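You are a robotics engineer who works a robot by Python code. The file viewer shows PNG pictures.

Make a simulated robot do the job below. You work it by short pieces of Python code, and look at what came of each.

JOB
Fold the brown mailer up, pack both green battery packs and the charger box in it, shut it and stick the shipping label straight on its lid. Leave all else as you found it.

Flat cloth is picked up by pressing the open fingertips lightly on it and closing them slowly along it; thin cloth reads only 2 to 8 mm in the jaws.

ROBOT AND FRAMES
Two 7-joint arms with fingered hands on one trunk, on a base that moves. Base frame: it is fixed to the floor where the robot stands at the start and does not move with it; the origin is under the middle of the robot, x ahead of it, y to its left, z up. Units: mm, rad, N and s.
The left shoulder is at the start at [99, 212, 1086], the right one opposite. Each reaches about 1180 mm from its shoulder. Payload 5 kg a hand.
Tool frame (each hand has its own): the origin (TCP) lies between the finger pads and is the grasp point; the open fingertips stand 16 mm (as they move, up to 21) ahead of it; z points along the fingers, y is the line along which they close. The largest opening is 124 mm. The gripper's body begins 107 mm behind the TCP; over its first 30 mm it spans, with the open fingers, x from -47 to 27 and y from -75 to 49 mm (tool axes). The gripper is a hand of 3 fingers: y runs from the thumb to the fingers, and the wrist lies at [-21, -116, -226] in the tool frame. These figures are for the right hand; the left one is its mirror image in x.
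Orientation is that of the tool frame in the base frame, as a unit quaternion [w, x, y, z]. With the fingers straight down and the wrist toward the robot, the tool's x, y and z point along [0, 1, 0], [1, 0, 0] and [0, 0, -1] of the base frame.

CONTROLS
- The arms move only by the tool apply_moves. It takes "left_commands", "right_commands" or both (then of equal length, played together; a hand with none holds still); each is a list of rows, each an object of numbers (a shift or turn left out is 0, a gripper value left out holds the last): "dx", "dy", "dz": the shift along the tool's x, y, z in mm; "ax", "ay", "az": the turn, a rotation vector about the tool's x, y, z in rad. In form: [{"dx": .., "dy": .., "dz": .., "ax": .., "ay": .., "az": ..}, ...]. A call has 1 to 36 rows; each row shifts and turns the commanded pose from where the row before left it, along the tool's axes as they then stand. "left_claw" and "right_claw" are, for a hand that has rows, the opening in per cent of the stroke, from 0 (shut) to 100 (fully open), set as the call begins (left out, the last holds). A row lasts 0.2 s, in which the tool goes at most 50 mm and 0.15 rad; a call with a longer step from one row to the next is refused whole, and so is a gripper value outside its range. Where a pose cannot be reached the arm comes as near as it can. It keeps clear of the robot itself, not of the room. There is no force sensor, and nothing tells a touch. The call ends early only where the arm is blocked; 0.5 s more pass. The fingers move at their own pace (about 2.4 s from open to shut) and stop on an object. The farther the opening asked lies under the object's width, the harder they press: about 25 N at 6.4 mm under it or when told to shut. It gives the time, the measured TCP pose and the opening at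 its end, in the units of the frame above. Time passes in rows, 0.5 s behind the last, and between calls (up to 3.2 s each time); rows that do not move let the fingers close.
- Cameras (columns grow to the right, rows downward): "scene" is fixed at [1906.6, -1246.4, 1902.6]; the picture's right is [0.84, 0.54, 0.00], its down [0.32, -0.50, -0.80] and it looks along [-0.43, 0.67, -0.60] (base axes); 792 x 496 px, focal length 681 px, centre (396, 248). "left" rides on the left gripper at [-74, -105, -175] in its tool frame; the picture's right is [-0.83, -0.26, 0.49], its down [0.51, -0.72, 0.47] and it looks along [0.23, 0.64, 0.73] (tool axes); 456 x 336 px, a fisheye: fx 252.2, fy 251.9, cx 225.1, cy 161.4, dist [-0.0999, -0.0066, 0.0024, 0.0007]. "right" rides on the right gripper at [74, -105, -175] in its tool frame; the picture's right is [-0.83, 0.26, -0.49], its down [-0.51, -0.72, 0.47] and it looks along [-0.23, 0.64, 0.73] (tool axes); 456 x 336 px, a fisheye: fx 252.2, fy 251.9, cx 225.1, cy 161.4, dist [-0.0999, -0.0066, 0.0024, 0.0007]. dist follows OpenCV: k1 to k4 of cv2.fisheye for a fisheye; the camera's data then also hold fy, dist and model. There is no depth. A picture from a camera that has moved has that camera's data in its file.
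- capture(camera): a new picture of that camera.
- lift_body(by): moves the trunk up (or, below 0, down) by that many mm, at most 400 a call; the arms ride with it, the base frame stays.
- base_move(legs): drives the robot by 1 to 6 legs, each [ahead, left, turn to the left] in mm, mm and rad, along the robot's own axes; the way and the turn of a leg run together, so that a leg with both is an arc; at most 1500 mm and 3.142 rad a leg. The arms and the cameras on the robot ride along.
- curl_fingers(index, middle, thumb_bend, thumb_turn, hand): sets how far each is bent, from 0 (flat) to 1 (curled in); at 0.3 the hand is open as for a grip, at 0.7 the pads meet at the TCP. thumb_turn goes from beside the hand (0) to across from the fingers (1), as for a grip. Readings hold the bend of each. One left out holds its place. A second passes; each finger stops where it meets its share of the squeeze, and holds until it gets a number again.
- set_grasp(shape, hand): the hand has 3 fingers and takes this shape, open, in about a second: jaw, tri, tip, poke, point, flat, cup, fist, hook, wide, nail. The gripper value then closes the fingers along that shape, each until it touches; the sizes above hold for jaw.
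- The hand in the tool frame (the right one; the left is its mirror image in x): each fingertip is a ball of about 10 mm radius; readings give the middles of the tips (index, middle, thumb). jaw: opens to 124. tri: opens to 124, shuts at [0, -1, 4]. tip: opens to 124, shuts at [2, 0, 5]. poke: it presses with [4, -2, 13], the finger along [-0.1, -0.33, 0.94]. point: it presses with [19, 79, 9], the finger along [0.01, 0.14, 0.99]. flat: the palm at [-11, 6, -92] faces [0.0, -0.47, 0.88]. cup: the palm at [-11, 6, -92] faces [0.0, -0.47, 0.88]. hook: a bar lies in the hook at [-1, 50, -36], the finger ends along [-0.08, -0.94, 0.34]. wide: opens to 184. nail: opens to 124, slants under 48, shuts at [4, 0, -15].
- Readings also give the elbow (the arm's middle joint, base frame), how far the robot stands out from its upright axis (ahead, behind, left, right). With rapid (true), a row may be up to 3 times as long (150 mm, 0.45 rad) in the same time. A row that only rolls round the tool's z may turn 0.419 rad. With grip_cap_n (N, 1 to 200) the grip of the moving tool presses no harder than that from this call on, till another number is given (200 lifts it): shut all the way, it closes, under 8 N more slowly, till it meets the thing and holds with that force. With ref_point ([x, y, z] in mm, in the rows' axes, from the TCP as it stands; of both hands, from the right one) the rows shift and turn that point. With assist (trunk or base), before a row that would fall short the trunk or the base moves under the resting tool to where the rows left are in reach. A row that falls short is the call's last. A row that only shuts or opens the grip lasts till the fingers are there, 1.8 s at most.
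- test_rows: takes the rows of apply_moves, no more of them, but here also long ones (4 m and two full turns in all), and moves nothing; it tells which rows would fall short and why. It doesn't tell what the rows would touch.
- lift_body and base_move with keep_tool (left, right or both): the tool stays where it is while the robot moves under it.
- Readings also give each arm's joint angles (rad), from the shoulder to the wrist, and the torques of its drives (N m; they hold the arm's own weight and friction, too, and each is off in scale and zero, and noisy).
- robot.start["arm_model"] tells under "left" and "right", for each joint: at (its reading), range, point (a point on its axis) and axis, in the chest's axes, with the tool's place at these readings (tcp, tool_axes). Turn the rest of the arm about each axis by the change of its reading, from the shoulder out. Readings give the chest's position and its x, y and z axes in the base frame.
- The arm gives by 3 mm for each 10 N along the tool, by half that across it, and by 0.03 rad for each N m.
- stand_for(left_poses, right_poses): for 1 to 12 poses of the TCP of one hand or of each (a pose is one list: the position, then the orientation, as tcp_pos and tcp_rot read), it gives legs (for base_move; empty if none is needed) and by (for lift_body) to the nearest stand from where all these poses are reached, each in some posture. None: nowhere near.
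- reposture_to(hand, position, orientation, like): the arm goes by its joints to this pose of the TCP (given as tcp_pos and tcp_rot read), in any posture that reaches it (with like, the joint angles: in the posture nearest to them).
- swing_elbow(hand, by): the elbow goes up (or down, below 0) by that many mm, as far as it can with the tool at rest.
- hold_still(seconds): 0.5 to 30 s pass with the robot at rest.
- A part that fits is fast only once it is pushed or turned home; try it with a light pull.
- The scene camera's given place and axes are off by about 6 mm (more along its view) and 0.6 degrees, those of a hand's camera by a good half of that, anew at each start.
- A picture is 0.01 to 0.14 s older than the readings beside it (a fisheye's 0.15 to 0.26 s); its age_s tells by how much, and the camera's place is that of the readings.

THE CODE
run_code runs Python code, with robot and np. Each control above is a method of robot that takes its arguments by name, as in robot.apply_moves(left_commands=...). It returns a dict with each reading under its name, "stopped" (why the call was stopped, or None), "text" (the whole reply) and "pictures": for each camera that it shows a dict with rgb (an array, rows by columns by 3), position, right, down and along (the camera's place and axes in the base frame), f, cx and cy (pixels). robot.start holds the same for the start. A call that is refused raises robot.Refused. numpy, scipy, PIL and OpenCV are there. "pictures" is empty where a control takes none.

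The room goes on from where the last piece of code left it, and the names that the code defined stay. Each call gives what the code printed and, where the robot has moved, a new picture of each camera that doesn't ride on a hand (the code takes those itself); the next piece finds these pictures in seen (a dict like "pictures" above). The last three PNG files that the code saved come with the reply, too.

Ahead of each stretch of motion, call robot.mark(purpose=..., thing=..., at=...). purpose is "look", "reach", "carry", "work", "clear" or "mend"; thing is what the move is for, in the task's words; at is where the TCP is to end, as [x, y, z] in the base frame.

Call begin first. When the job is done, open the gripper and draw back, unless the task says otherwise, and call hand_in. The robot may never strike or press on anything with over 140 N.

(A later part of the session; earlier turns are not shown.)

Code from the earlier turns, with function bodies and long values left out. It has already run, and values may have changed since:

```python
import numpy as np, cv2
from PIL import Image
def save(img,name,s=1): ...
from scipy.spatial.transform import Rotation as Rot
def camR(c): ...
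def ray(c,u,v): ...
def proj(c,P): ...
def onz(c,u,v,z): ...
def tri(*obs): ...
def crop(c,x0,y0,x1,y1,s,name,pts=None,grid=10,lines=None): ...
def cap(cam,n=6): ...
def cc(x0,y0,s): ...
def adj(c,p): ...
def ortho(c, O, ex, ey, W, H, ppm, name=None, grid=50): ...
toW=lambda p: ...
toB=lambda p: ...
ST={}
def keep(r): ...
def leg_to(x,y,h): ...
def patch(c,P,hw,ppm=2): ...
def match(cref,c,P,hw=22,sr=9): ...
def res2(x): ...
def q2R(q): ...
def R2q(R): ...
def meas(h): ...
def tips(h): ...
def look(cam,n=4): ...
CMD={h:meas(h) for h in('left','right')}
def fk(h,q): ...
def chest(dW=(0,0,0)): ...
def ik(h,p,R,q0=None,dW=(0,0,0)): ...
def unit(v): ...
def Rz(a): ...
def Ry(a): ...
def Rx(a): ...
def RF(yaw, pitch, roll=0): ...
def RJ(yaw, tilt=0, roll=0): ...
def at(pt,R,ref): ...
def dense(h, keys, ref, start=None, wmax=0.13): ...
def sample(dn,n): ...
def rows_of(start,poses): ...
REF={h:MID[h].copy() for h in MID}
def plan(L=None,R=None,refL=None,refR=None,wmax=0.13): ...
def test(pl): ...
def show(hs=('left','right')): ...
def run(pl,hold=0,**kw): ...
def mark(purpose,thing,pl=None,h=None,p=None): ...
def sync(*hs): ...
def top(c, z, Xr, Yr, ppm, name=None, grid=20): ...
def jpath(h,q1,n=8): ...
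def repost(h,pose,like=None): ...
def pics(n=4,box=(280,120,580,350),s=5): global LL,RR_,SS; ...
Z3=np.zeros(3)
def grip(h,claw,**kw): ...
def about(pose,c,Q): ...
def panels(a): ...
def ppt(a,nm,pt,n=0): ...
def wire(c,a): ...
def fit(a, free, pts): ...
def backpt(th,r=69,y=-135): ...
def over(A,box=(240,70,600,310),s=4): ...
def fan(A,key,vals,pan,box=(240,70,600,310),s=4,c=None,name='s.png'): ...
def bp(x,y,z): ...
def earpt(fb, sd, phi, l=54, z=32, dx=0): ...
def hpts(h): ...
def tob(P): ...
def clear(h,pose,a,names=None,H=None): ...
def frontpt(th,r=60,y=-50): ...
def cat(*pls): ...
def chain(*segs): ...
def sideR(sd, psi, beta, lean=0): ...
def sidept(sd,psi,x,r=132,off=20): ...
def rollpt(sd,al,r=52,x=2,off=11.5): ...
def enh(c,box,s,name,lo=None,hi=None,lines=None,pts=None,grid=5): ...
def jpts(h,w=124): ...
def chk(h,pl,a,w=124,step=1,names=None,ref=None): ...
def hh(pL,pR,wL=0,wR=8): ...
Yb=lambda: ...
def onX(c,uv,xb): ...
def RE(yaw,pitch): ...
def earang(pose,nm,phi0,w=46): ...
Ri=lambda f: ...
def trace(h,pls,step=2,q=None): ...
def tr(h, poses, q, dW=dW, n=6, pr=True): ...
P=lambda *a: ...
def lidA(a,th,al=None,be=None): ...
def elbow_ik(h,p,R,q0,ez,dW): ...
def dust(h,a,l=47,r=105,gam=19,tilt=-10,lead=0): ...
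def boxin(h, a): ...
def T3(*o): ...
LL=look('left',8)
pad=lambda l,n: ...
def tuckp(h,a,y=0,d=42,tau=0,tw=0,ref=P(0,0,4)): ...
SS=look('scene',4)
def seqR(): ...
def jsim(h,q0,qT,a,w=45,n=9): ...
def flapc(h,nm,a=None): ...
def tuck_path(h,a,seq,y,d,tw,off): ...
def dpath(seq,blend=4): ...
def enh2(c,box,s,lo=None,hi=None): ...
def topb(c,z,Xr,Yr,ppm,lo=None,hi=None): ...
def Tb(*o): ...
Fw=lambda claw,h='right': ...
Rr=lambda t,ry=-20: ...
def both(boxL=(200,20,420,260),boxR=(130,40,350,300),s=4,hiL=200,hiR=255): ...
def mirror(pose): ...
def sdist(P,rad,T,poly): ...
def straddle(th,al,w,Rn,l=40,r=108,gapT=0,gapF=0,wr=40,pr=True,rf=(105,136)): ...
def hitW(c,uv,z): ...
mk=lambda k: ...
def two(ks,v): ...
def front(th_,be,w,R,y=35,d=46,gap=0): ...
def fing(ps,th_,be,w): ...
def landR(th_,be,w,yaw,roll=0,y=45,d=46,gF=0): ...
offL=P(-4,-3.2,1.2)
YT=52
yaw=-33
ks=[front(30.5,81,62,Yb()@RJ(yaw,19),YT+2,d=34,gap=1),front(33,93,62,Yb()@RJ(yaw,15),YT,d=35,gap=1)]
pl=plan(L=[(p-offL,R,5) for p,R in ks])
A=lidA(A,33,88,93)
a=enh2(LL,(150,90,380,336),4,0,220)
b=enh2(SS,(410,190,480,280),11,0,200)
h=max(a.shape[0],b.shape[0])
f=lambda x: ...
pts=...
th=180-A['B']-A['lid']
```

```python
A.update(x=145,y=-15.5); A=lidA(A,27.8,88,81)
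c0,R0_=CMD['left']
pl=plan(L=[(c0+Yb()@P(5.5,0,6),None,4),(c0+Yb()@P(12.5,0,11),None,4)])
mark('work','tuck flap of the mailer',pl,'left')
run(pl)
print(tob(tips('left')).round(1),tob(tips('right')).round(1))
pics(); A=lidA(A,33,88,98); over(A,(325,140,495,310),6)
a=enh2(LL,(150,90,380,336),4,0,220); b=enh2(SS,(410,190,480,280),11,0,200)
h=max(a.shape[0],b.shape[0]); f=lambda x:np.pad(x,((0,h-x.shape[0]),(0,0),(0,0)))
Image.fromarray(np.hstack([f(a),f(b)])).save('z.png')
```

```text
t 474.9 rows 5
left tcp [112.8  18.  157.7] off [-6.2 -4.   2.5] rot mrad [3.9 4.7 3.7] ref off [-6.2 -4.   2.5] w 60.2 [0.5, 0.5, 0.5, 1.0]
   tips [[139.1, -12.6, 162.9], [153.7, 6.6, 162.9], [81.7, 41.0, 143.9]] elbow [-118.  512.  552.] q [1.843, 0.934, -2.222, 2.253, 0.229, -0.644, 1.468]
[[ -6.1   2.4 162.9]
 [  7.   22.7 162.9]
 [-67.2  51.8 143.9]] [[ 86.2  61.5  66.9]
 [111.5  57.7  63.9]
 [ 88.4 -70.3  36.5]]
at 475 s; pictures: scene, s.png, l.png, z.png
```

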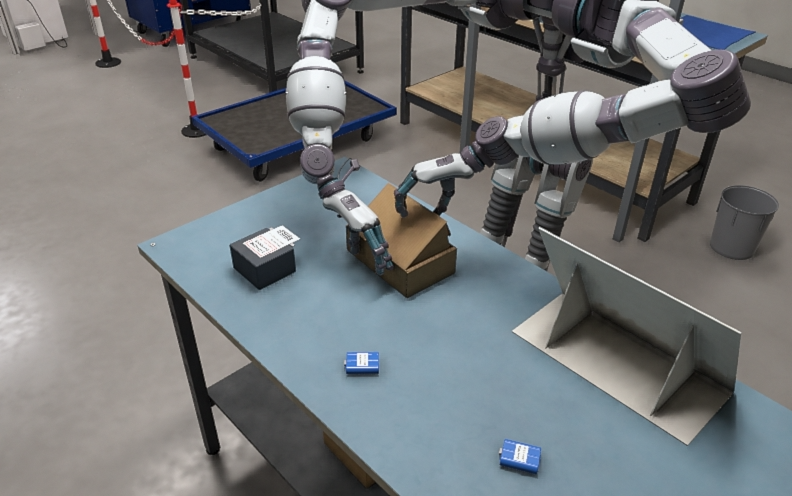

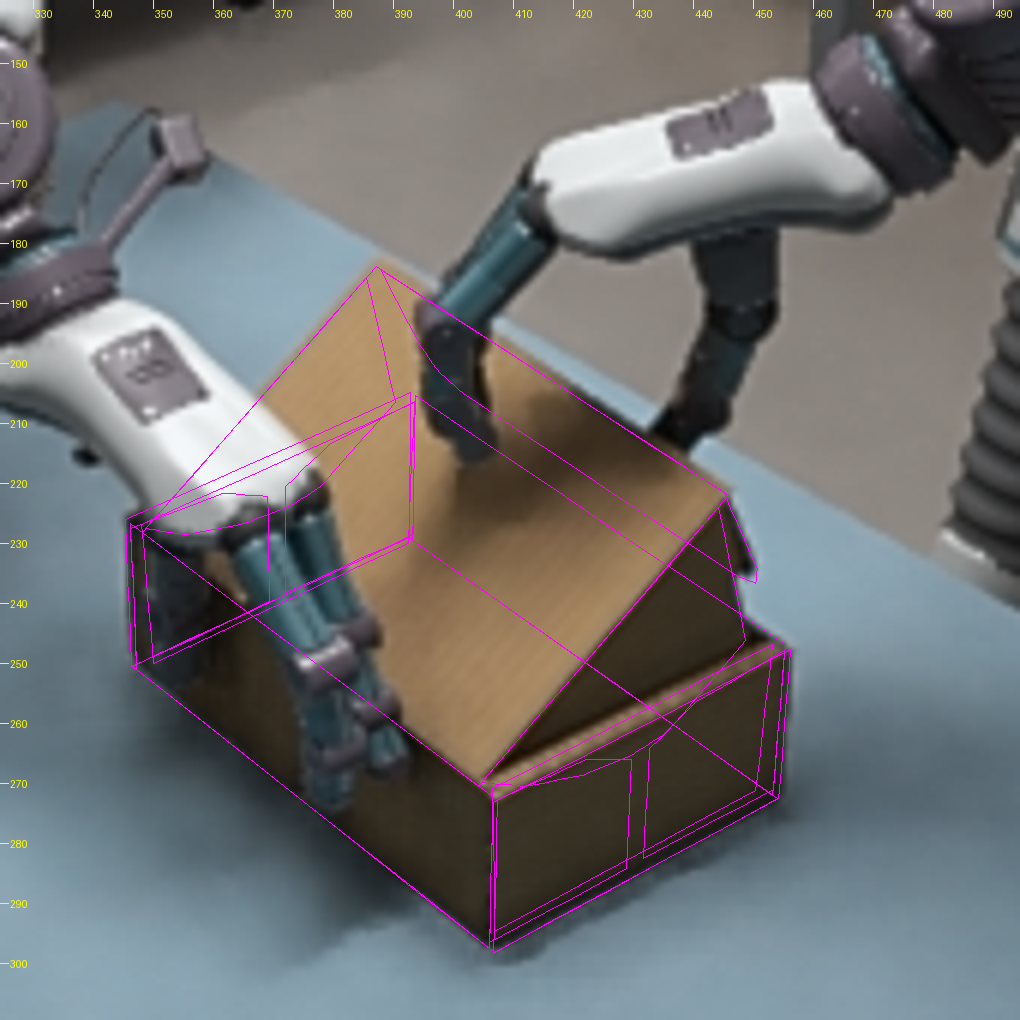

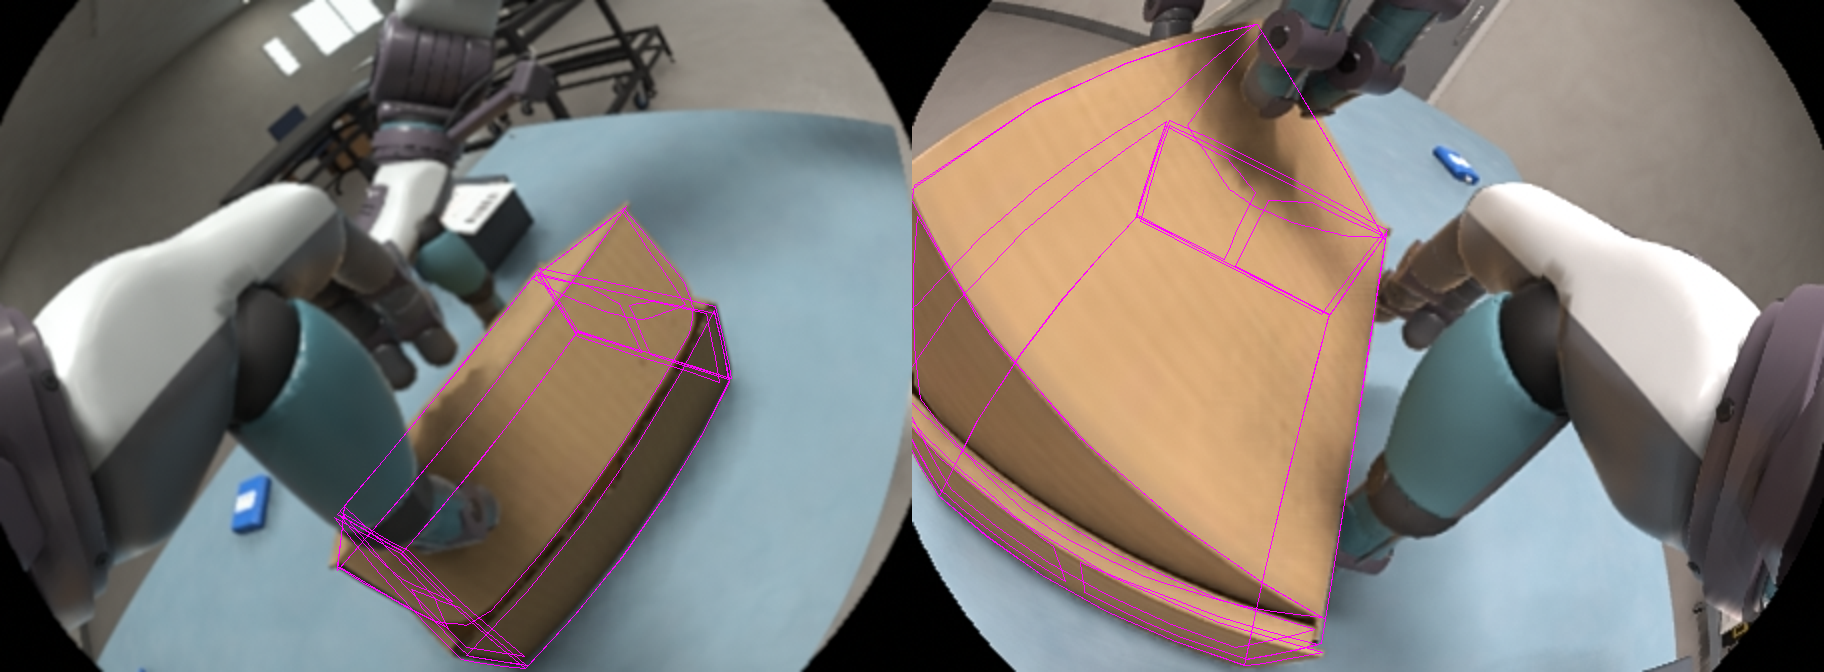

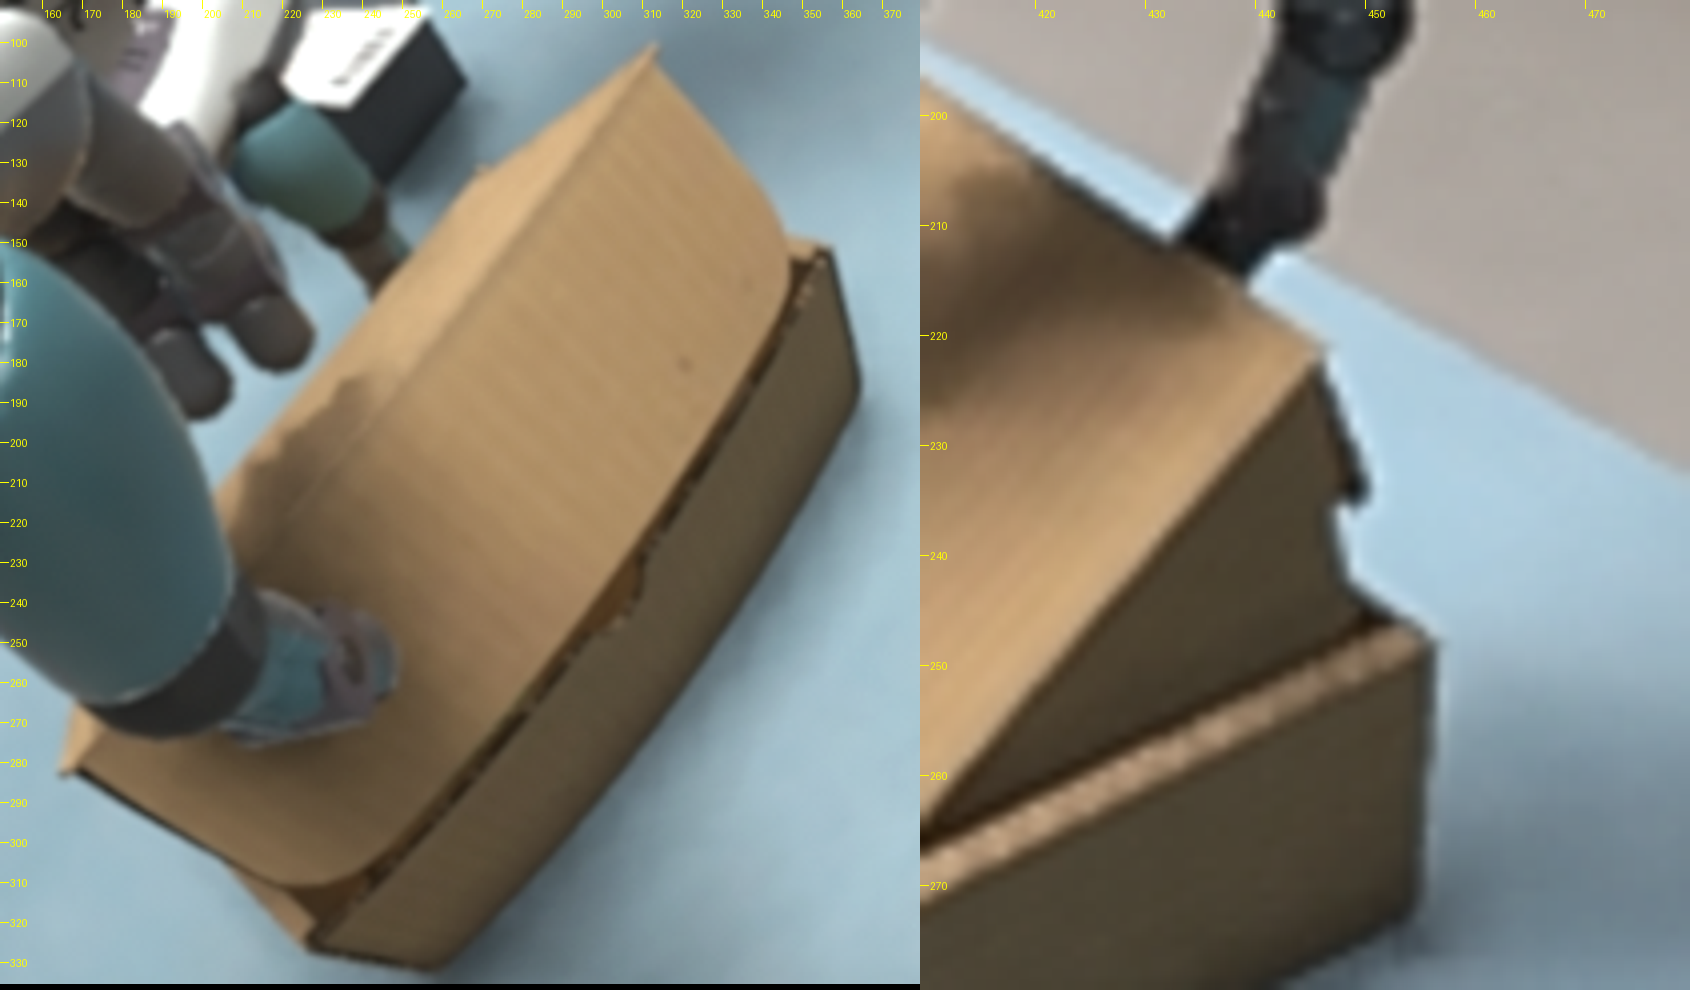

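```python
c0,R0_=CMD['left']; P0=np.array([-68.4,0,141.9])
pl=plan(L=[(c0+Yb()@(P(*q)-P0),None,v) for q,v in (((-64.8,0,138),3),((-70.5,0,123.8),6),((-75.5,0,109.5),6))])
mark('work','tuck flap of the mailer',pl,'left')
run(pl)
print(tob(tips('left')).round(1),tob(tips('right')).round(1))
pics(); A=lidA(A,21,88,108); over(A,(325,140,495,310),6); print(flapc('left','lid'),flapc('left','tuck'))
a=enh2(LL,(150,60,380,336),4,0,220); b=enh2(SS,(410,190,480,280),11,0,200)
h=max(a.shape[0],b.shape[0]); f=lambda x:np.pad(x,((0,h-x.shape[0]),(0,0),(0,0)))
Image.fromarray(np.hstack([f(a),f(b)])).save('z.png')
```

```text
t 476.9 rows 8
left tcp [105.5  19.2 124.3] off [-6.4 -3.3  1.5] rot mrad [2.9 0.8 5.7] ref off [-6.4 -3.3  1.5] w 61.1 [0.5, 0.5, 0.51, 1.0]
   tips [[131.9, -11.3, 129.7], [146.4, 7.9, 129.6], [73.9, 43.3, 109.8]] elbow [-117.  516.  523.] q [1.745, 0.937, -2.192, 2.236, 0.143, -0.656, 1.487]
[[-13.4   3.2 129.7]
 [ -0.3  23.5 129.6]
 [-75.1  53.5 109.8]] [[ 87.5  60.   65.2]
 [111.3  57.3  63.9]
 [ 88.8 -71.   36.8]]
[[103.1, 3.2, -17.9], [90.9, 23.5, -22.6], [153.7, 53.5, 22.8]] [[-2.9, 3.2, 49.2], [-3.5, 23.5, 62.2], [20.2, 53.5, -11.5]]
at 477 s; pictures: scene, s.png, l.png, z.png
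```

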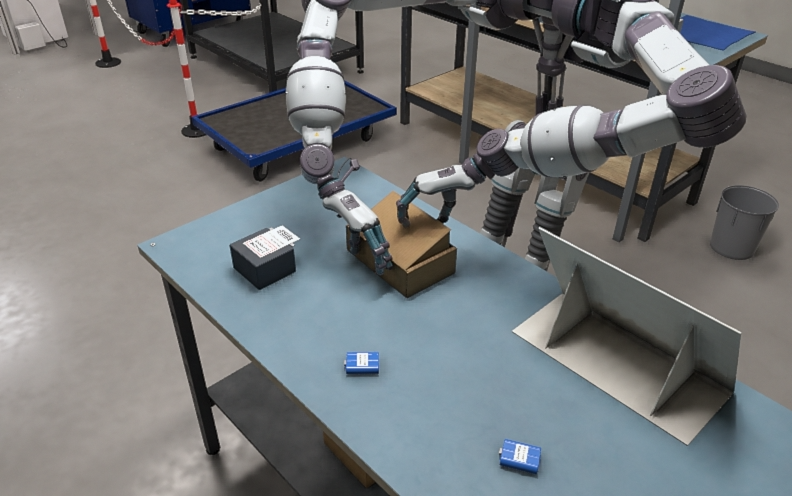

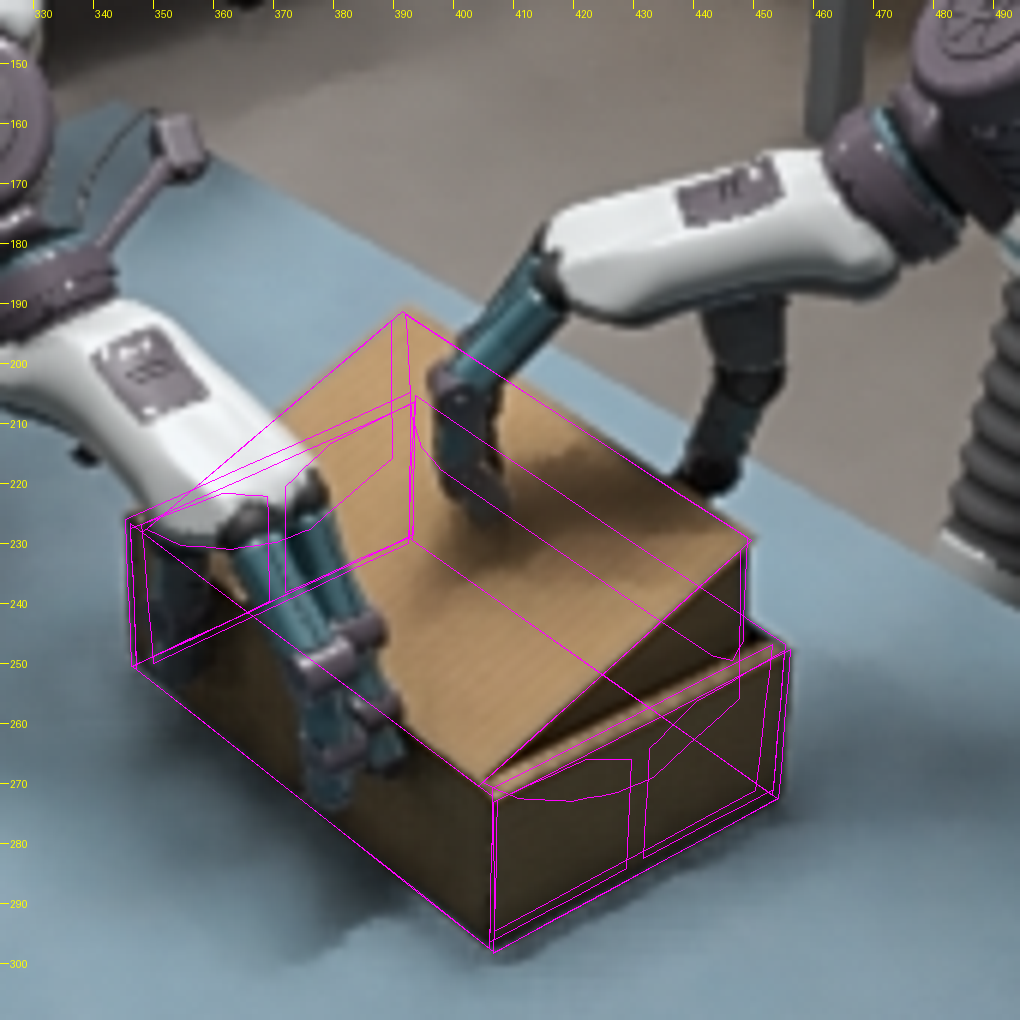

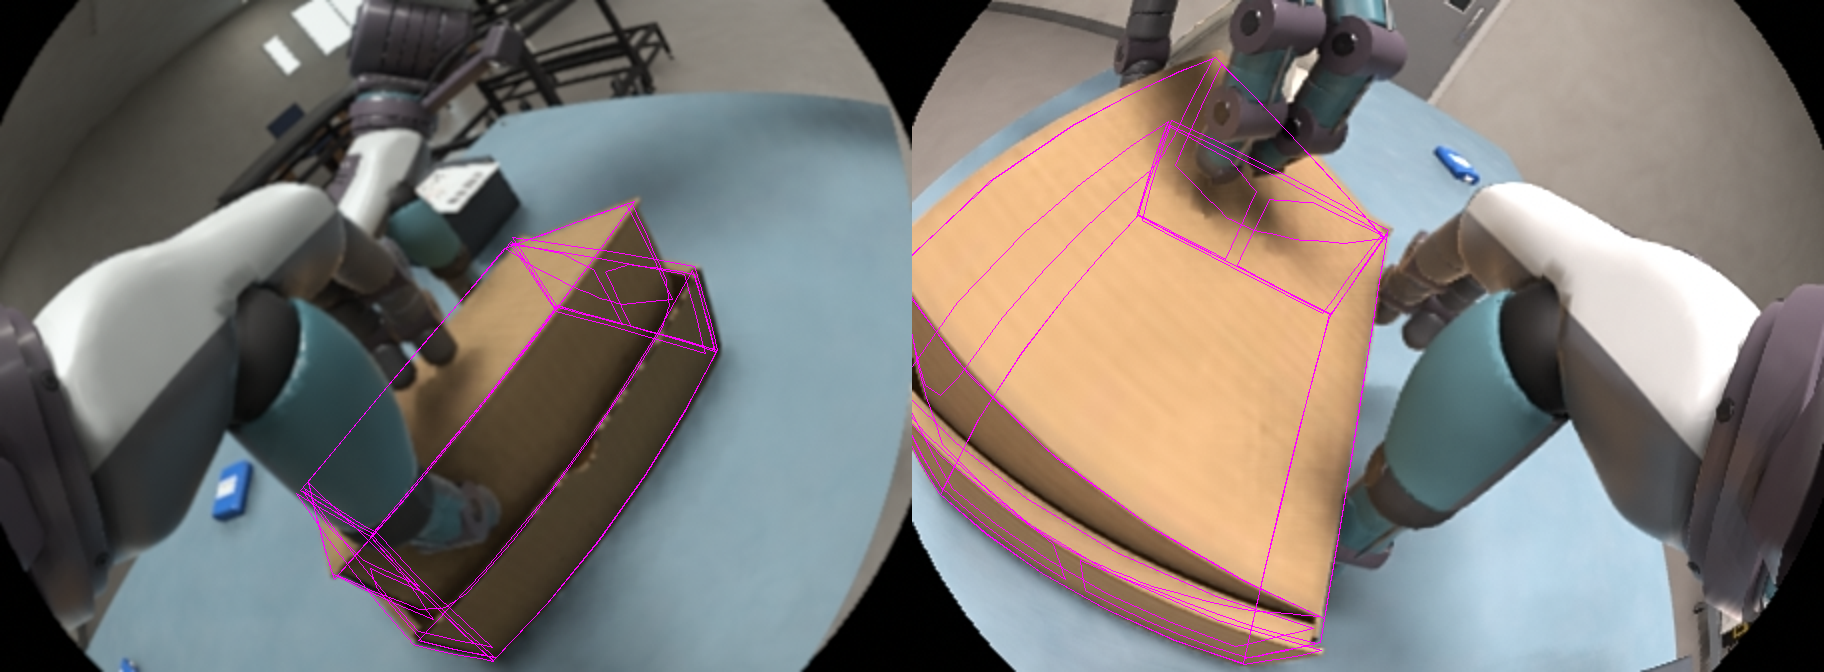

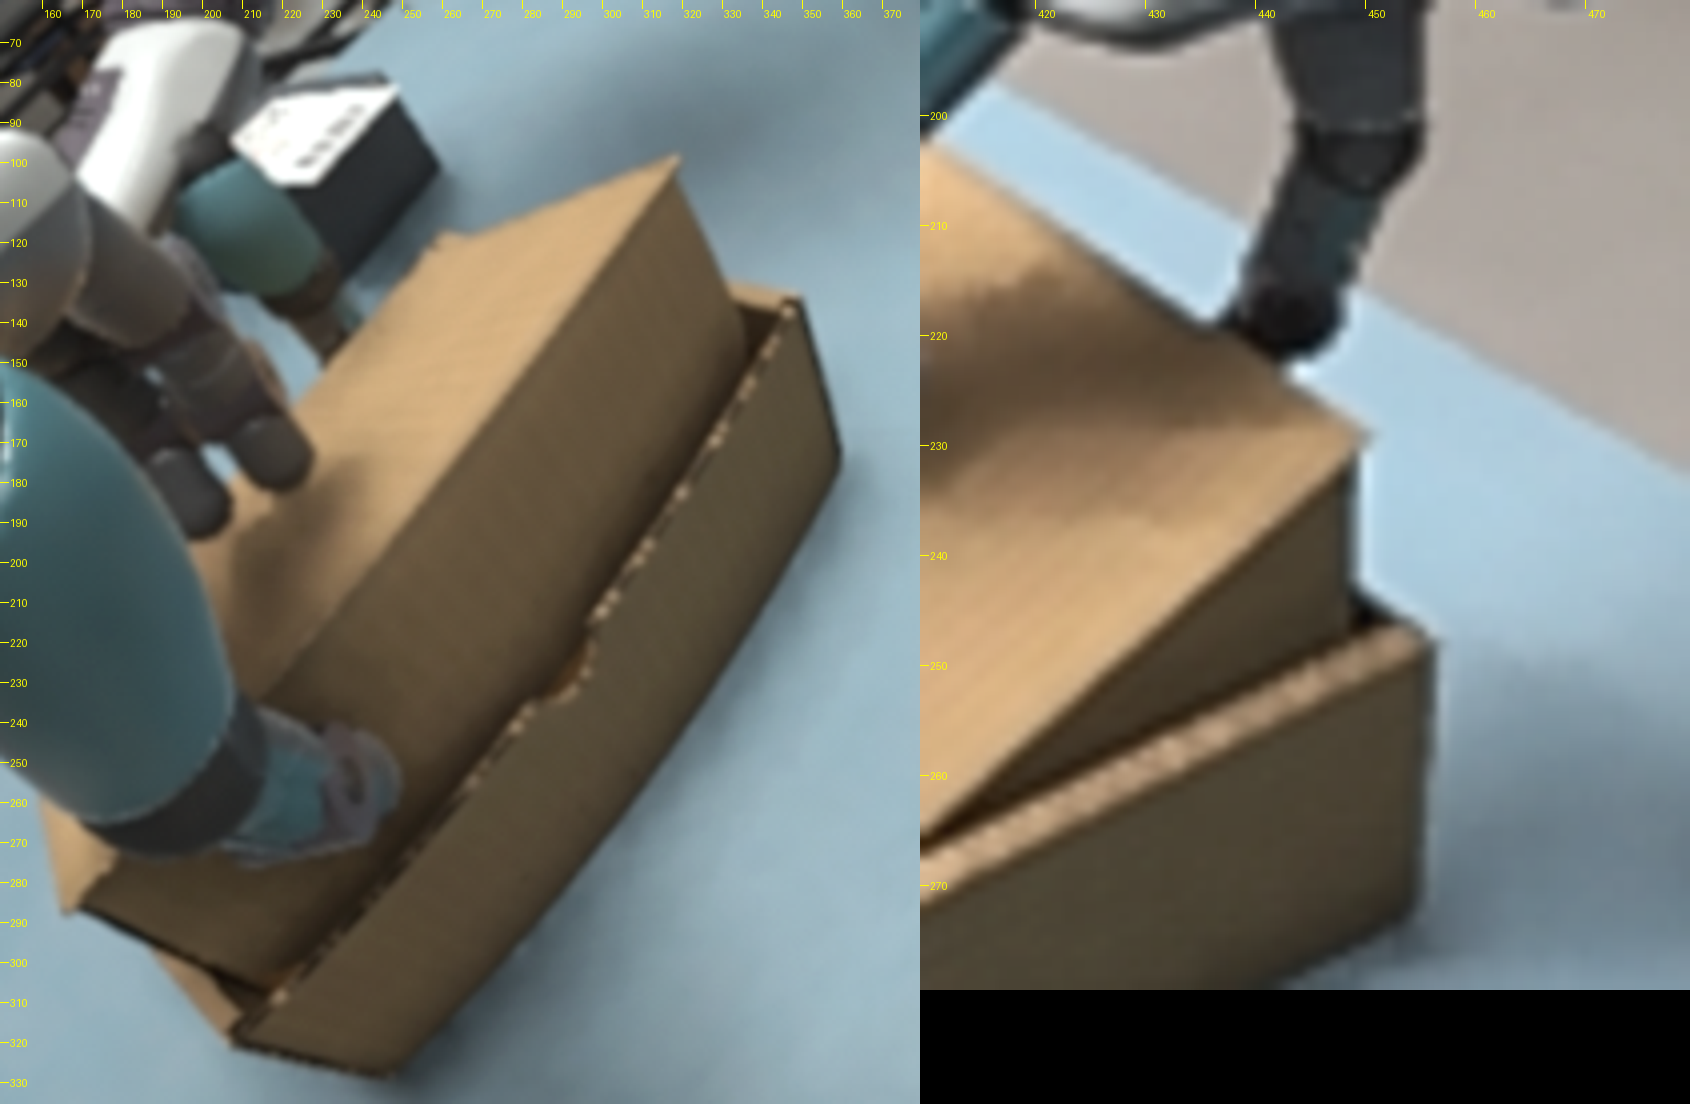

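```python
IX62=P(-9,41,4.5); REF['left']=IX62
pc=CMD['left'][0]+CMD['left'][1]@IX62; offL=tips('left')[0]-pc; print(offL)
def onlid(th_,r,y,n=9.8): return ppt(lidA(A,th_),'lid',(r,y),-n)
ks=[(onlid(20.5,105,2),Yb()@RJ(-25,14),4),(onlid(10,107,0),Yb()@RJ(-21,6),7),(onlid(0,108,-2),Yb()@RJ(-20,1),6),(onlid(-3.5,108,-2),Yb()@RJ(-20,1),3)]
pl=plan(L=[(p-offL,R,v) for p,R,v in ks])
for p,R in pl['left']: print(tob(p+offL+R@IX62).round(),tob(p+offL+R@P(0,-41,2)).round())
mark('work','lid of the mailer',pl,'left')
run(pl,hold=2)
print(tob(tips('left')).round(1),tob(tips('right')).round(1))
pics(); A=lidA(A,0,88,90); over(A,(325,140,495,310),6)
```

```text
[-6.9 -1.9  0.6]
[-16.   3. 127.] [-81.  50. 108.]
[-18.   2. 123.] [-86.  46. 106.]
[-20.   2. 119.] [-90.  43. 104.]
[-23.   1. 113.] [-95.  41. 102.]
[-26.   0. 107.] [-99.  39.  99.]
[-28.  -0. 101.] [-102.   37.   96.]
[-30.  -1.  95.] [-103.   36.   92.]
[-31.  -2.  90.] [-105.   35.   89.]
[-32.  -2.  85.] [-106.   35.   86.]
[-32.  -2.  82.] [-106.   34.   83.]
[-32.  -2.  79.] [-106.   35.   80.]
t 480.0 rows 13
left tcp [82.2  7.5 89.6] off [-4.  -4.2  7.3] rot mrad [-10.8 -28.7   4.6] ref off [-3.8 -4.1  8.5] w 61.1 [0.5, 0.51, 0.51, 1.0]
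   tips [[116.2, -16.2, 86.4], [124.8, 5.7, 86.5], [44.7, 25.9, 83.7]] elbow [-66. 462. 522.] q [1.738, 0.785, -2.19, 2.232, 0.408, -0.935, 1.567]
[[ -28.7   -2.7   86.4]
 [ -21.7   19.7   86.5]
 [-103.    34.    83.7]] [[ 83.3  61.3  65.1]
 [107.2  58.4  62.6]
 [ 83.9 -69.7  35.7]]
at 480 s; pictures: scene, s.png, l.png
```

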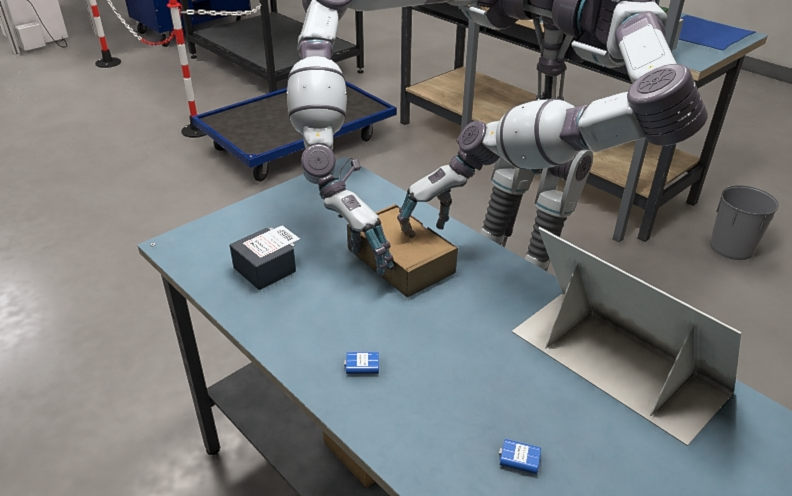

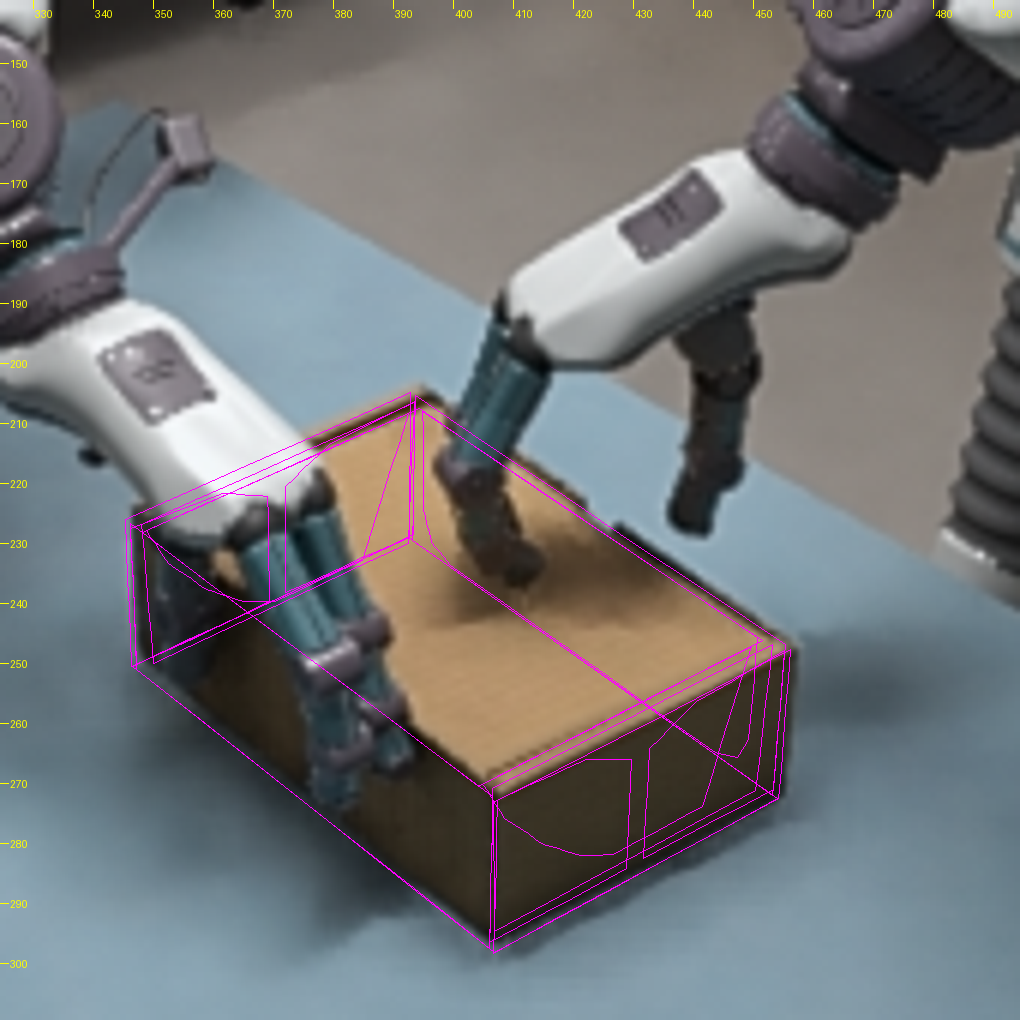

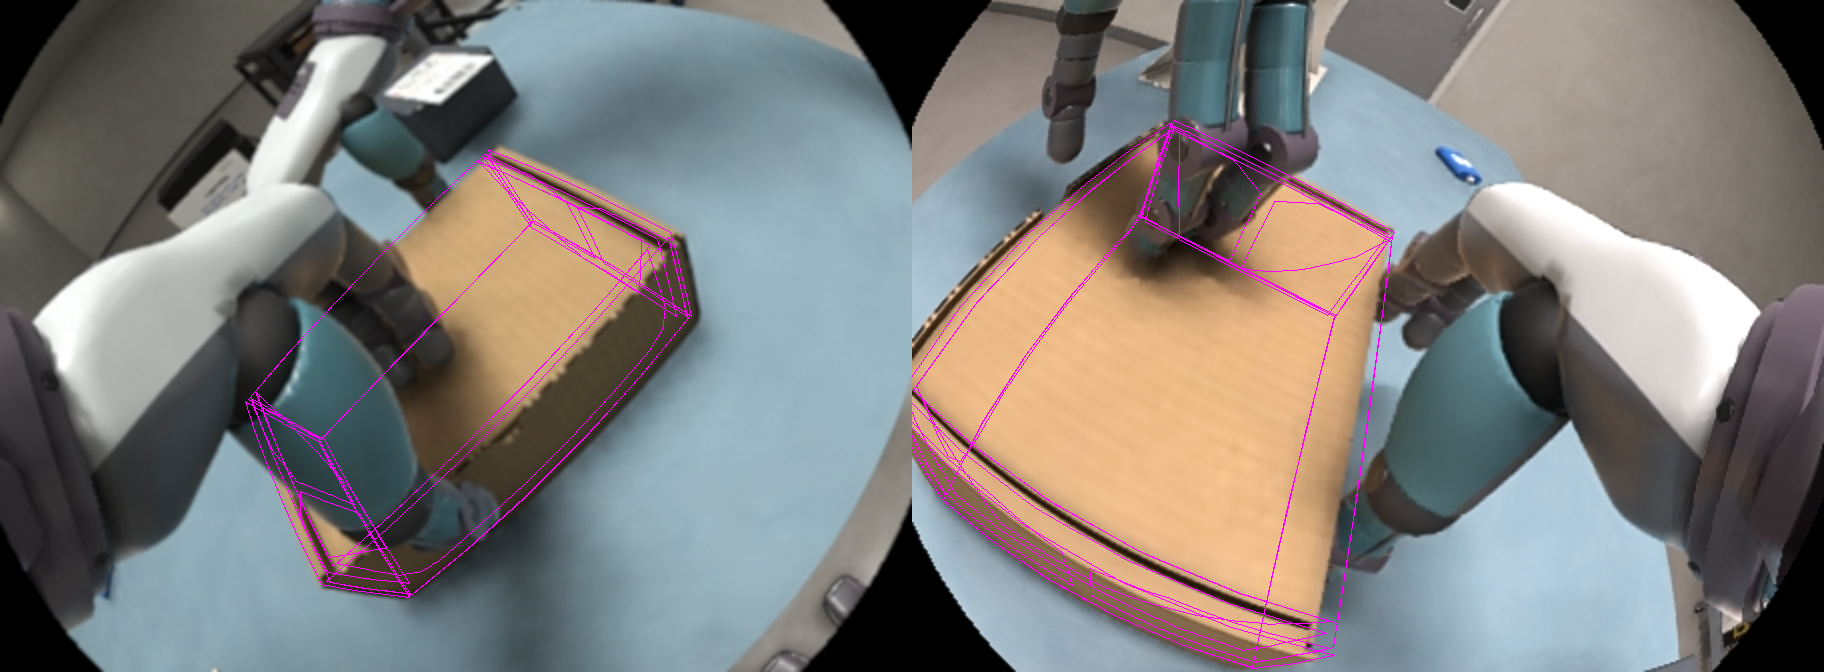

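```python
a=enh2(LL,(130,10,370,320),4,0,220); b=enh2(SS,(335,190,470,310),6,0,200)
h=max(a.shape[0],b.shape[0]); f=lambda x:np.pad(x,((0,h-x.shape[0]),(0,0),(0,0)))
Image.fromarray(np.hstack([f(a),f(b)])).save('z.png')
def RP(yaw,p,roll=0): return RJ(yaw,90-p)@Rz(roll)
q=np.array(ST['right_joint angles'])
G=P(338,-218,75)
for yaw,p,roll in ((15,28,-10),(8,28,-10),(20,28,-10)):
    R=RP(yaw,p,roll); Pj,rad=jpts('right',30); Q=G+Pj@R.T
    print(yaw,'cam',Q[-1].round(),'wrist',Q[-2].round(),clear('right',(G,R),A,['OR','lid','F','B'],(Pj,rad)),'low',(Q[:,2]-rad).min().round())
R=RP(15,28,-10)
poses=[meas('right'),(P(250,-50,125),RJ(75,18)),(P(258,-170,150),RJ(45,35)),(P(270,-235,130),RP(18,38,-5)),(P(300,-228,92),R),(G,R),(P(320,-218,150),R),(bp(-45,0,150),RP(10,25,-10)),(bp(-45,0,102),RP(10,20,-10))]
tr('right',poses,q,(0,0,0))
```

```text
15 cam [ 122. -219.   55.] wrist [ 106. -323.   83.] {'F': (92, 18), 'B': (98, 11), 'lid': (80, 18), 'OR': (66, 18)} low 25.0
8 cam [ 123. -193.   55.] wrist [  95. -293.   83.] {'F': (73, 18), 'B': (83, 11), 'lid': (54, 18), 'OR': (39, 18)} low 25.0
20 cam [ 123. -238.   55.] wrist [ 116. -342.   83.] {'F': (109, 18), 'B': (105, 12), 'lid': (98, 18), 'OR': (84, 18)} low 25.0
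[250. -50. 125.] [ 1.9  0.5 -2.3  1.6  0.3  0.3  1.2] 0.0 el [ -16. -484.  575.] wr [ 224. -229.  304.]
[ 258. -170.  150.] [ 1.2  1.  -1.5  1.8  0.2 -0.1  1.1] 0.0 el [-180. -649.  395.] wr [ 115. -344.  268.]
[ 270. -235.  130.] [ 0.4  0.7 -0.6  1.9 -0.5 -0.3  1.2] 0.0 el [-330. -579.  178.] wr [  44. -341.  179.]
[ 300. -228.   92.] [ 0.2  0.4 -0.3  1.7 -0.8  0.1  1. ] 0.0 el [-362. -439.   85.] wr [  68. -333.  100.]
[ 338. -218.   75.] [ 0.3  0.3 -0.3  1.6 -0.8  0.2  1. ] 0.0 el [-329. -408.   82.] wr [ 106. -323.   83.]
[ 320. -218.  150.] [ 0.3  0.5 -0.4  1.7 -0.7 -0.1  1.1] 0.0 el [-322. -485.  116.] wr [  88. -323.  158.]
[100. -12. 150.] [-0.1  0.1 -0.5  2.1 -1.2 -0.2  0.9] 0.0 el [-531. -284.   56.] wr [-140.  -96.  145.]
[100. -12. 102.] [-0.3 -0.3 -0.2  2.  -1.1  0.4  0.7] 0.0 el [-581. -120.   93.] wr [-139.  -96.   75.]
at 480 s; pictures: z.png
```

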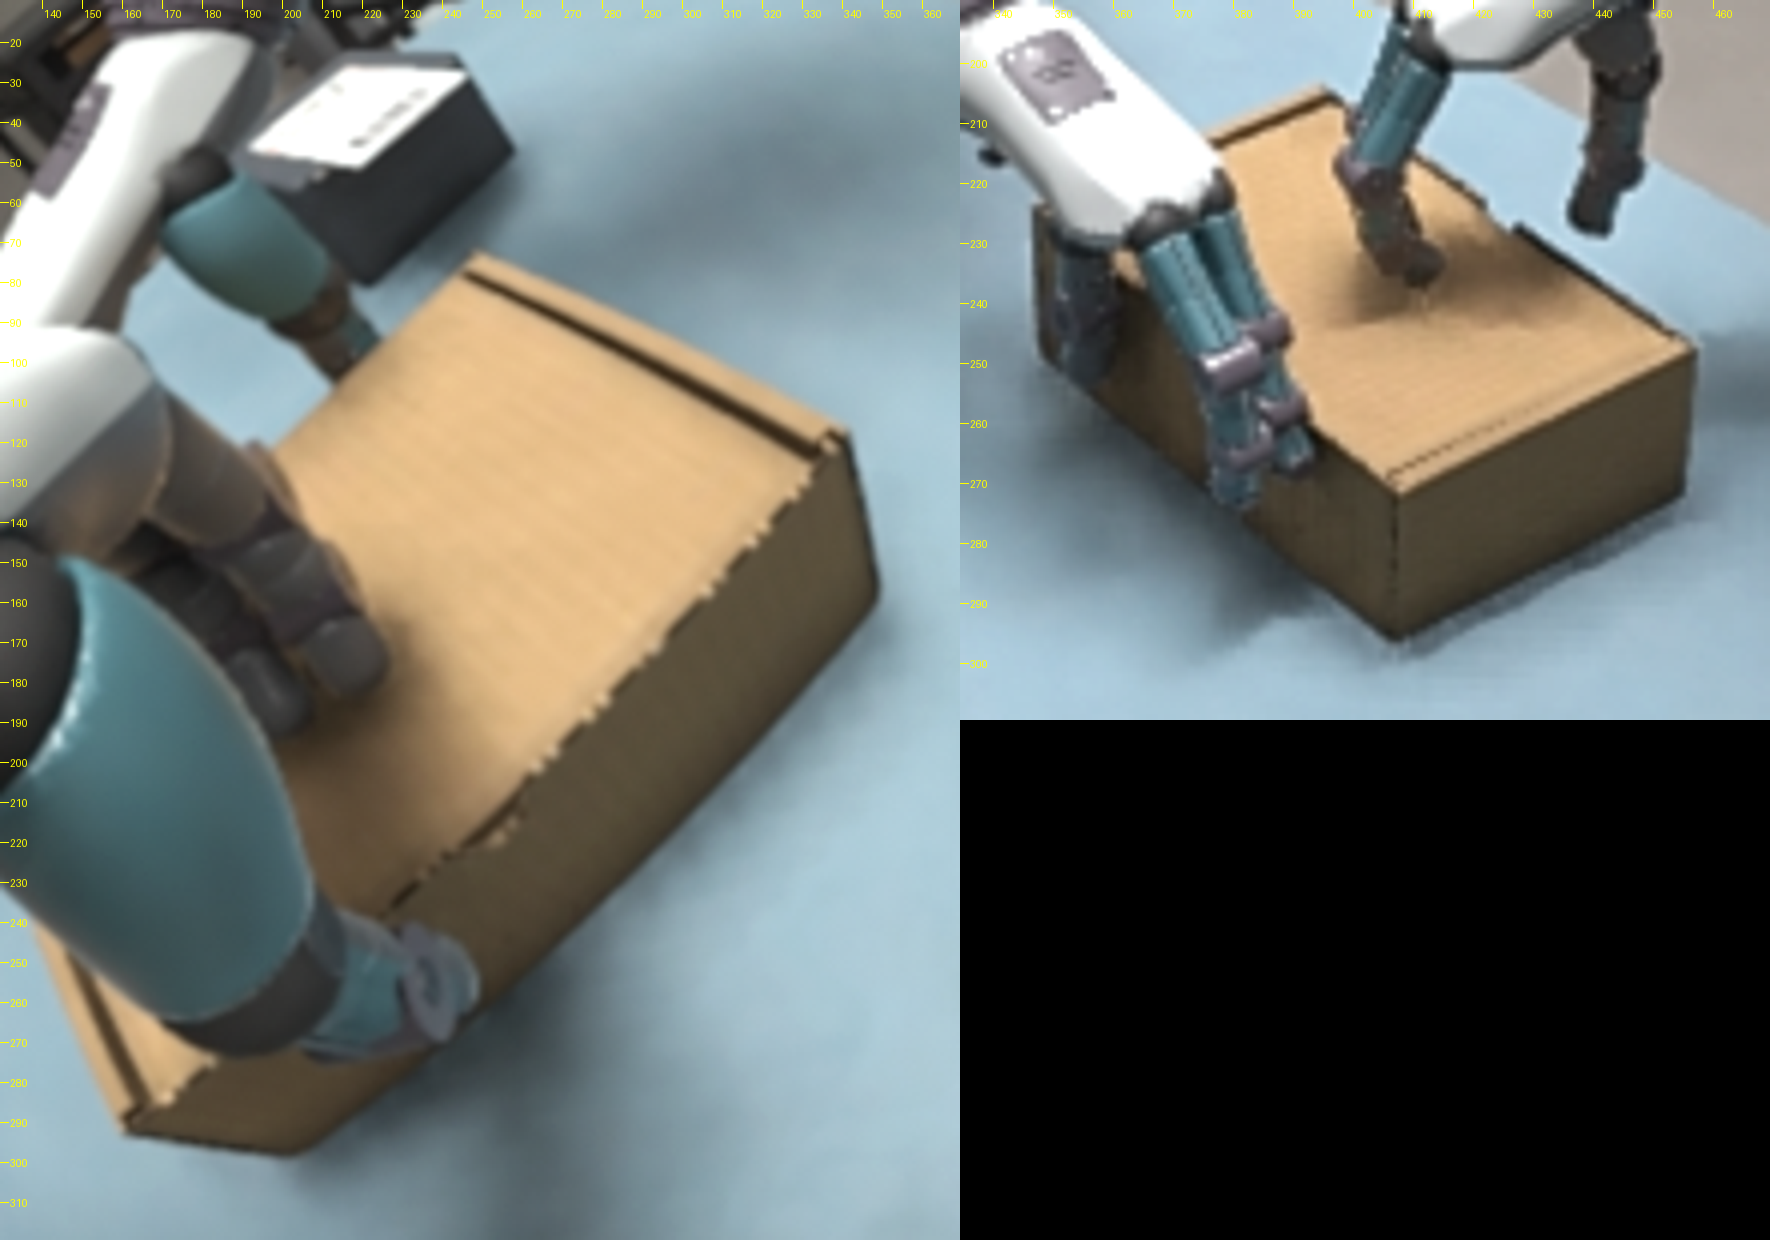

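```python
def RU(yaw,p,roll=0): return RJ(yaw+180,-(90-p))@Rz(roll)      # points along yaw, pitched down by p, thumb on top
print(RU(0,15).round(2))
def slerp(Ra,Rb,s): return Rot.from_rotvec(Rot.from_matrix(Rb@Ra.T).as_rotvec()*s).as_matrix()@Ra
for yaw in (0,20,35):
    R=RU(yaw,15,-10); Pj,rad=jpts('right',30); Q=G+Pj@R.T
    print(yaw,'cam',Q[-1].round(),'wrist',Q[-2].round(),clear('right',(G,R),A,['OR','lid','F','B'],(Pj,rad)),'low',(Q[:,2]-rad).min().round())
    R0_=meas('right')[1]
    poses=[meas('right'),(P(255,-50,135),slerp(R0_,R,0.15)),(P(270,-160,165),slerp(R0_,R,0.6)),(P(290,-225,110),slerp(R0_,R,0.95)),(G,R),(P(320,-218,150),R),(bp(-45,0,160),RU(yaw-4,25,-10)),(bp(-45,0,115),RU(yaw-4,28,-10))]
    tr('right',poses,q,(0,0,0))
```

```text
[[-0.  -0.3  1. ]
 [-1.   0.  -0. ]
 [ 0.  -1.  -0.3]]
0 cam [ 199. -273.  233.] wrist [ 148. -177.  240.] {'F': (134, 17), 'B': (38, 13), 'lid': (46, 13), 'OR': (35, 13)} low 22.0
[255. -50. 135.] [ 2.   0.2 -2.6  1.4  0.1  0.5  1.3] 0.0 el [   8. -374.  655.] wr [ 267. -171.  359.]
[ 270. -160.  165.] [ 2.2  0.3 -2.6  1.7 -1.2  0.5  1.7] 0.0 el [ -18. -385.  718.] wr [ 195. -150.  408.]
[ 290. -225.  110.] [ 2.   0.4 -2.6  1.9 -2.4  0.8  2. ] 0.0 el [  -4. -431.  635.] wr [ 113. -182.  288.]
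[ 338. -218.   75.] [ 1.9  0.3 -2.6  1.7 -2.5  0.8  1.9] 0.0 el [  12. -409.  592.] wr [ 149. -177.  240.]
[ 320. -218.  150.] [ 2.   0.4 -2.6  1.8 -2.4  0.8  1.9] 0.0 el [  -7. -427.  654.] wr [ 131. -177.  315.]
[100. -12. 160.] [ 2.   0.  -2.3  2.1 -2.   1.1  2.1] 0.0 el [  17. -269.  665.] wr [-54.  40. 355.]
[100. -12. 115.] [ 2.   0.  -2.3  2.  -2.   1.1  2.1] 0.0 el [  26. -266.  632.] wr [-44.  39. 318.]
20 cam [ 226. -317.  233.] wrist [ 146. -245.  240.] {'F': (160, 17), 'B': (78, 13), 'lid': (86, 13), 'OR': (74, 13)} low 22.0
[255. -50. 135.] [ 2.   0.3 -2.5  1.5  0.1  0.5  1.2] 0.0 el [   7. -386.  649.] wr [ 264. -176.  356.]
[ 270. -160.  165.] [ 2.2  0.3 -2.6  1.8 -1.2  0.4  1.4] 0.0 el [ -27. -420.  713.] wr [ 183. -183.  403.]
[ 290. -225.  110.] [ 2.   0.5 -2.5  1.9 -2.6  0.6  1.7] 0.0 el [ -32. -501.  620.] wr [ 108. -245.  287.]
[ 338. -218.   75.] [ 1.9  0.5 -2.5  1.7 -2.7  0.6  1.7] 0.0 el [ -14. -478.  580.] wr [ 146. -244.  240.]
[ 320. -218.  150.] [ 2.   0.5 -2.6  1.9 -2.6  0.6  1.6] 0.0 el [ -33. -491.  645.] wr [ 128. -244.  315.]
[100. -12. 160.] [ 2.   0.1 -2.3  2.2 -2.2  1.   1.9] 0.0 el [  14. -324.  664.] wr [-63. -16. 355.]
[100. -12. 115.] [ 2.   0.1 -2.4  2.1 -2.2  1.   1.9] 0.0 el [  23. -315.  633.] wr [-53. -13. 318.]
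35 cam [ 256. -342.  233.] wrist [ 159. -293.  240.] {'F': (194, 15), 'B': (108, 13), 'lid': (116, 13), 'OR': (105, 13)} low 22.0
[255. -50. 135.] [ 2.   0.3 -2.5  1.5  0.1  0.5  1.2] 0.0 el [   6. -396.  643.] wr [ 262. -180.  353.]
[ 270. -160.  165.] [ 2.2  0.4 -2.6  1.8 -1.1  0.4  1.1] 0.0 el [ -34. -448.  705.] wr [ 180. -211.  397.]
[ 290. -225.  110.] [ 1.9  0.7 -2.5  1.9 -2.5  0.4  1.3] 0.0 el [ -62. -555.  593.] wr [ 118. -292.  285.]
[ 338. -218.   75.] [ 1.8  0.6 -2.4  1.7 -2.6  0.4  1.2] 0.0 el [ -41. -532.  554.] wr [ 159. -293.  240.]
[ 320. -218.  150.] [ 2.   0.6 -2.5  1.8 -2.5  0.4  1.2] 0.0 el [ -58. -541.  622.] wr [ 141. -293.  315.]
[100. -12. 160.] [ 2.   0.3 -2.3  2.2 -2.4  1.   1.6] 0.0 el [   8. -398.  633.] wr [-56. -58. 355.]
[100. -12. 115.] [ 1.9  0.3 -2.3  2.2 -2.4  1.   1.6] 0.0 el [  17. -384.  605.] wr [-47. -53. 318.]
at 480 s; pictures: none, as the robot has not moved
```

```python
A.update(x=142.5,y=-15)
def dbox(h,ps,w,lo,hi):
    Pj,rad=jpts(h,w); Q=ps[0]+Pj@ps[1].T; d=np.linalg.norm(np.maximum(0,np.maximum(np.array(lo)-Q,Q-np.array(hi))),axis=1)-rad; return int(round(d.min())),int(d.argmin())
DISP=((321,-282,0),(482,-158,77))
REF['right']=Z3
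Rg=RU(18,9,-10); R0_=CMD['right'][1]; c0=CMD['right'][0]
kr=[(c0+P(14,-6,22),None,14),(P(262,-75,135),slerp(R0_,Rg,0.18),30),(P(262,-175,150),slerp(R0_,Rg,0.6),34),(P(280,-234,100),slerp(R0_,Rg,0.97),26)]
pl=plan(R=kr,wmax=0.14)
ws=np.maximum(36,112-np.arange(len(pl['right']))*9)
for ps,w in zip(pl['right'],ws):
    c=clear('right',ps,A,['B','lid','OR'],jpts('right',w)); print(ps[0].round(),min(c.values()),dbox('right',ps,w,*DISP),hh(meas('left'),ps,62,w)[0])
k0=dict(CMD); CMD['right']=pl['right'][-1]
pl2=plan(R=[(G,Rg,20),(P(320,-218,150),Rg,30),(bp(-45,0,160),RU(14,20,-10),40),(bp(-45,0,112),RU(14,20,-10),20)]); CMD.update(k0)
test(cat(pl,pl2))
```

```text
[242. -31.  63.] (6, 0) (87, 10) 73
[248. -35.  75.] (14, 0) (84, 9) 83
[253. -43.  94.] (21, 0) (80, 9) 77
[259. -57. 117.] (36, 0) (73, 8) 75
[262. -71. 133.] (47, 0) (74, 8) 72
[262. -84. 138.] (47, 0) (74, 8) 67
[262. -97. 141.] (47, 0) (76, 8) 64
[ 262. -110.  144.] (48, 0) (78, 8) 64
[ 262. -124.  146.] (50, 0) (80, 8) 67
[ 262. -138.  148.] (51, 0) (82, 8) 74
[ 262. -151.  149.] (50, 0) (83, 0) 81
[ 262. -163.  150.] (48, 1) (79, 4) 88
[ 262. -174.  150.] (47, 1) (76, 4) 96
[ 262. -184.  149.] (49, 5) (73, 4) 105
[ 264. -193.  145.] (43, 6) (69, 4) 117
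[ 266. -203.  139.] (41, 6) (62, 0) 128
[ 269. -211.  131.] (45, 6) (54, 0) 139
[ 272. -220.  122.] (57, 6) (44, 0) 153
[ 276. -227.  111.] (72, 6) (36, 0) 169
[ 280. -234.  100.] (86, 5) (28, 0) 177
36 rows: right hand would fall short: row 33, 34, 35, 36 (row 33: the arm would meet the other arm; short by 19.0 mm and 0.017 rad; the last pose is in reach with the trunk moved by -50.0 mm; with assist the robot looks for a place from which the rows are in reach)
right fingertips at the last pose, as now bent (base frame): [[1198.0, -28.0, 902.0], [1221.0, -27.0, 900.0], [1229.0, -72.0, 1025.0]]
at 480 s; pictures: scene
```

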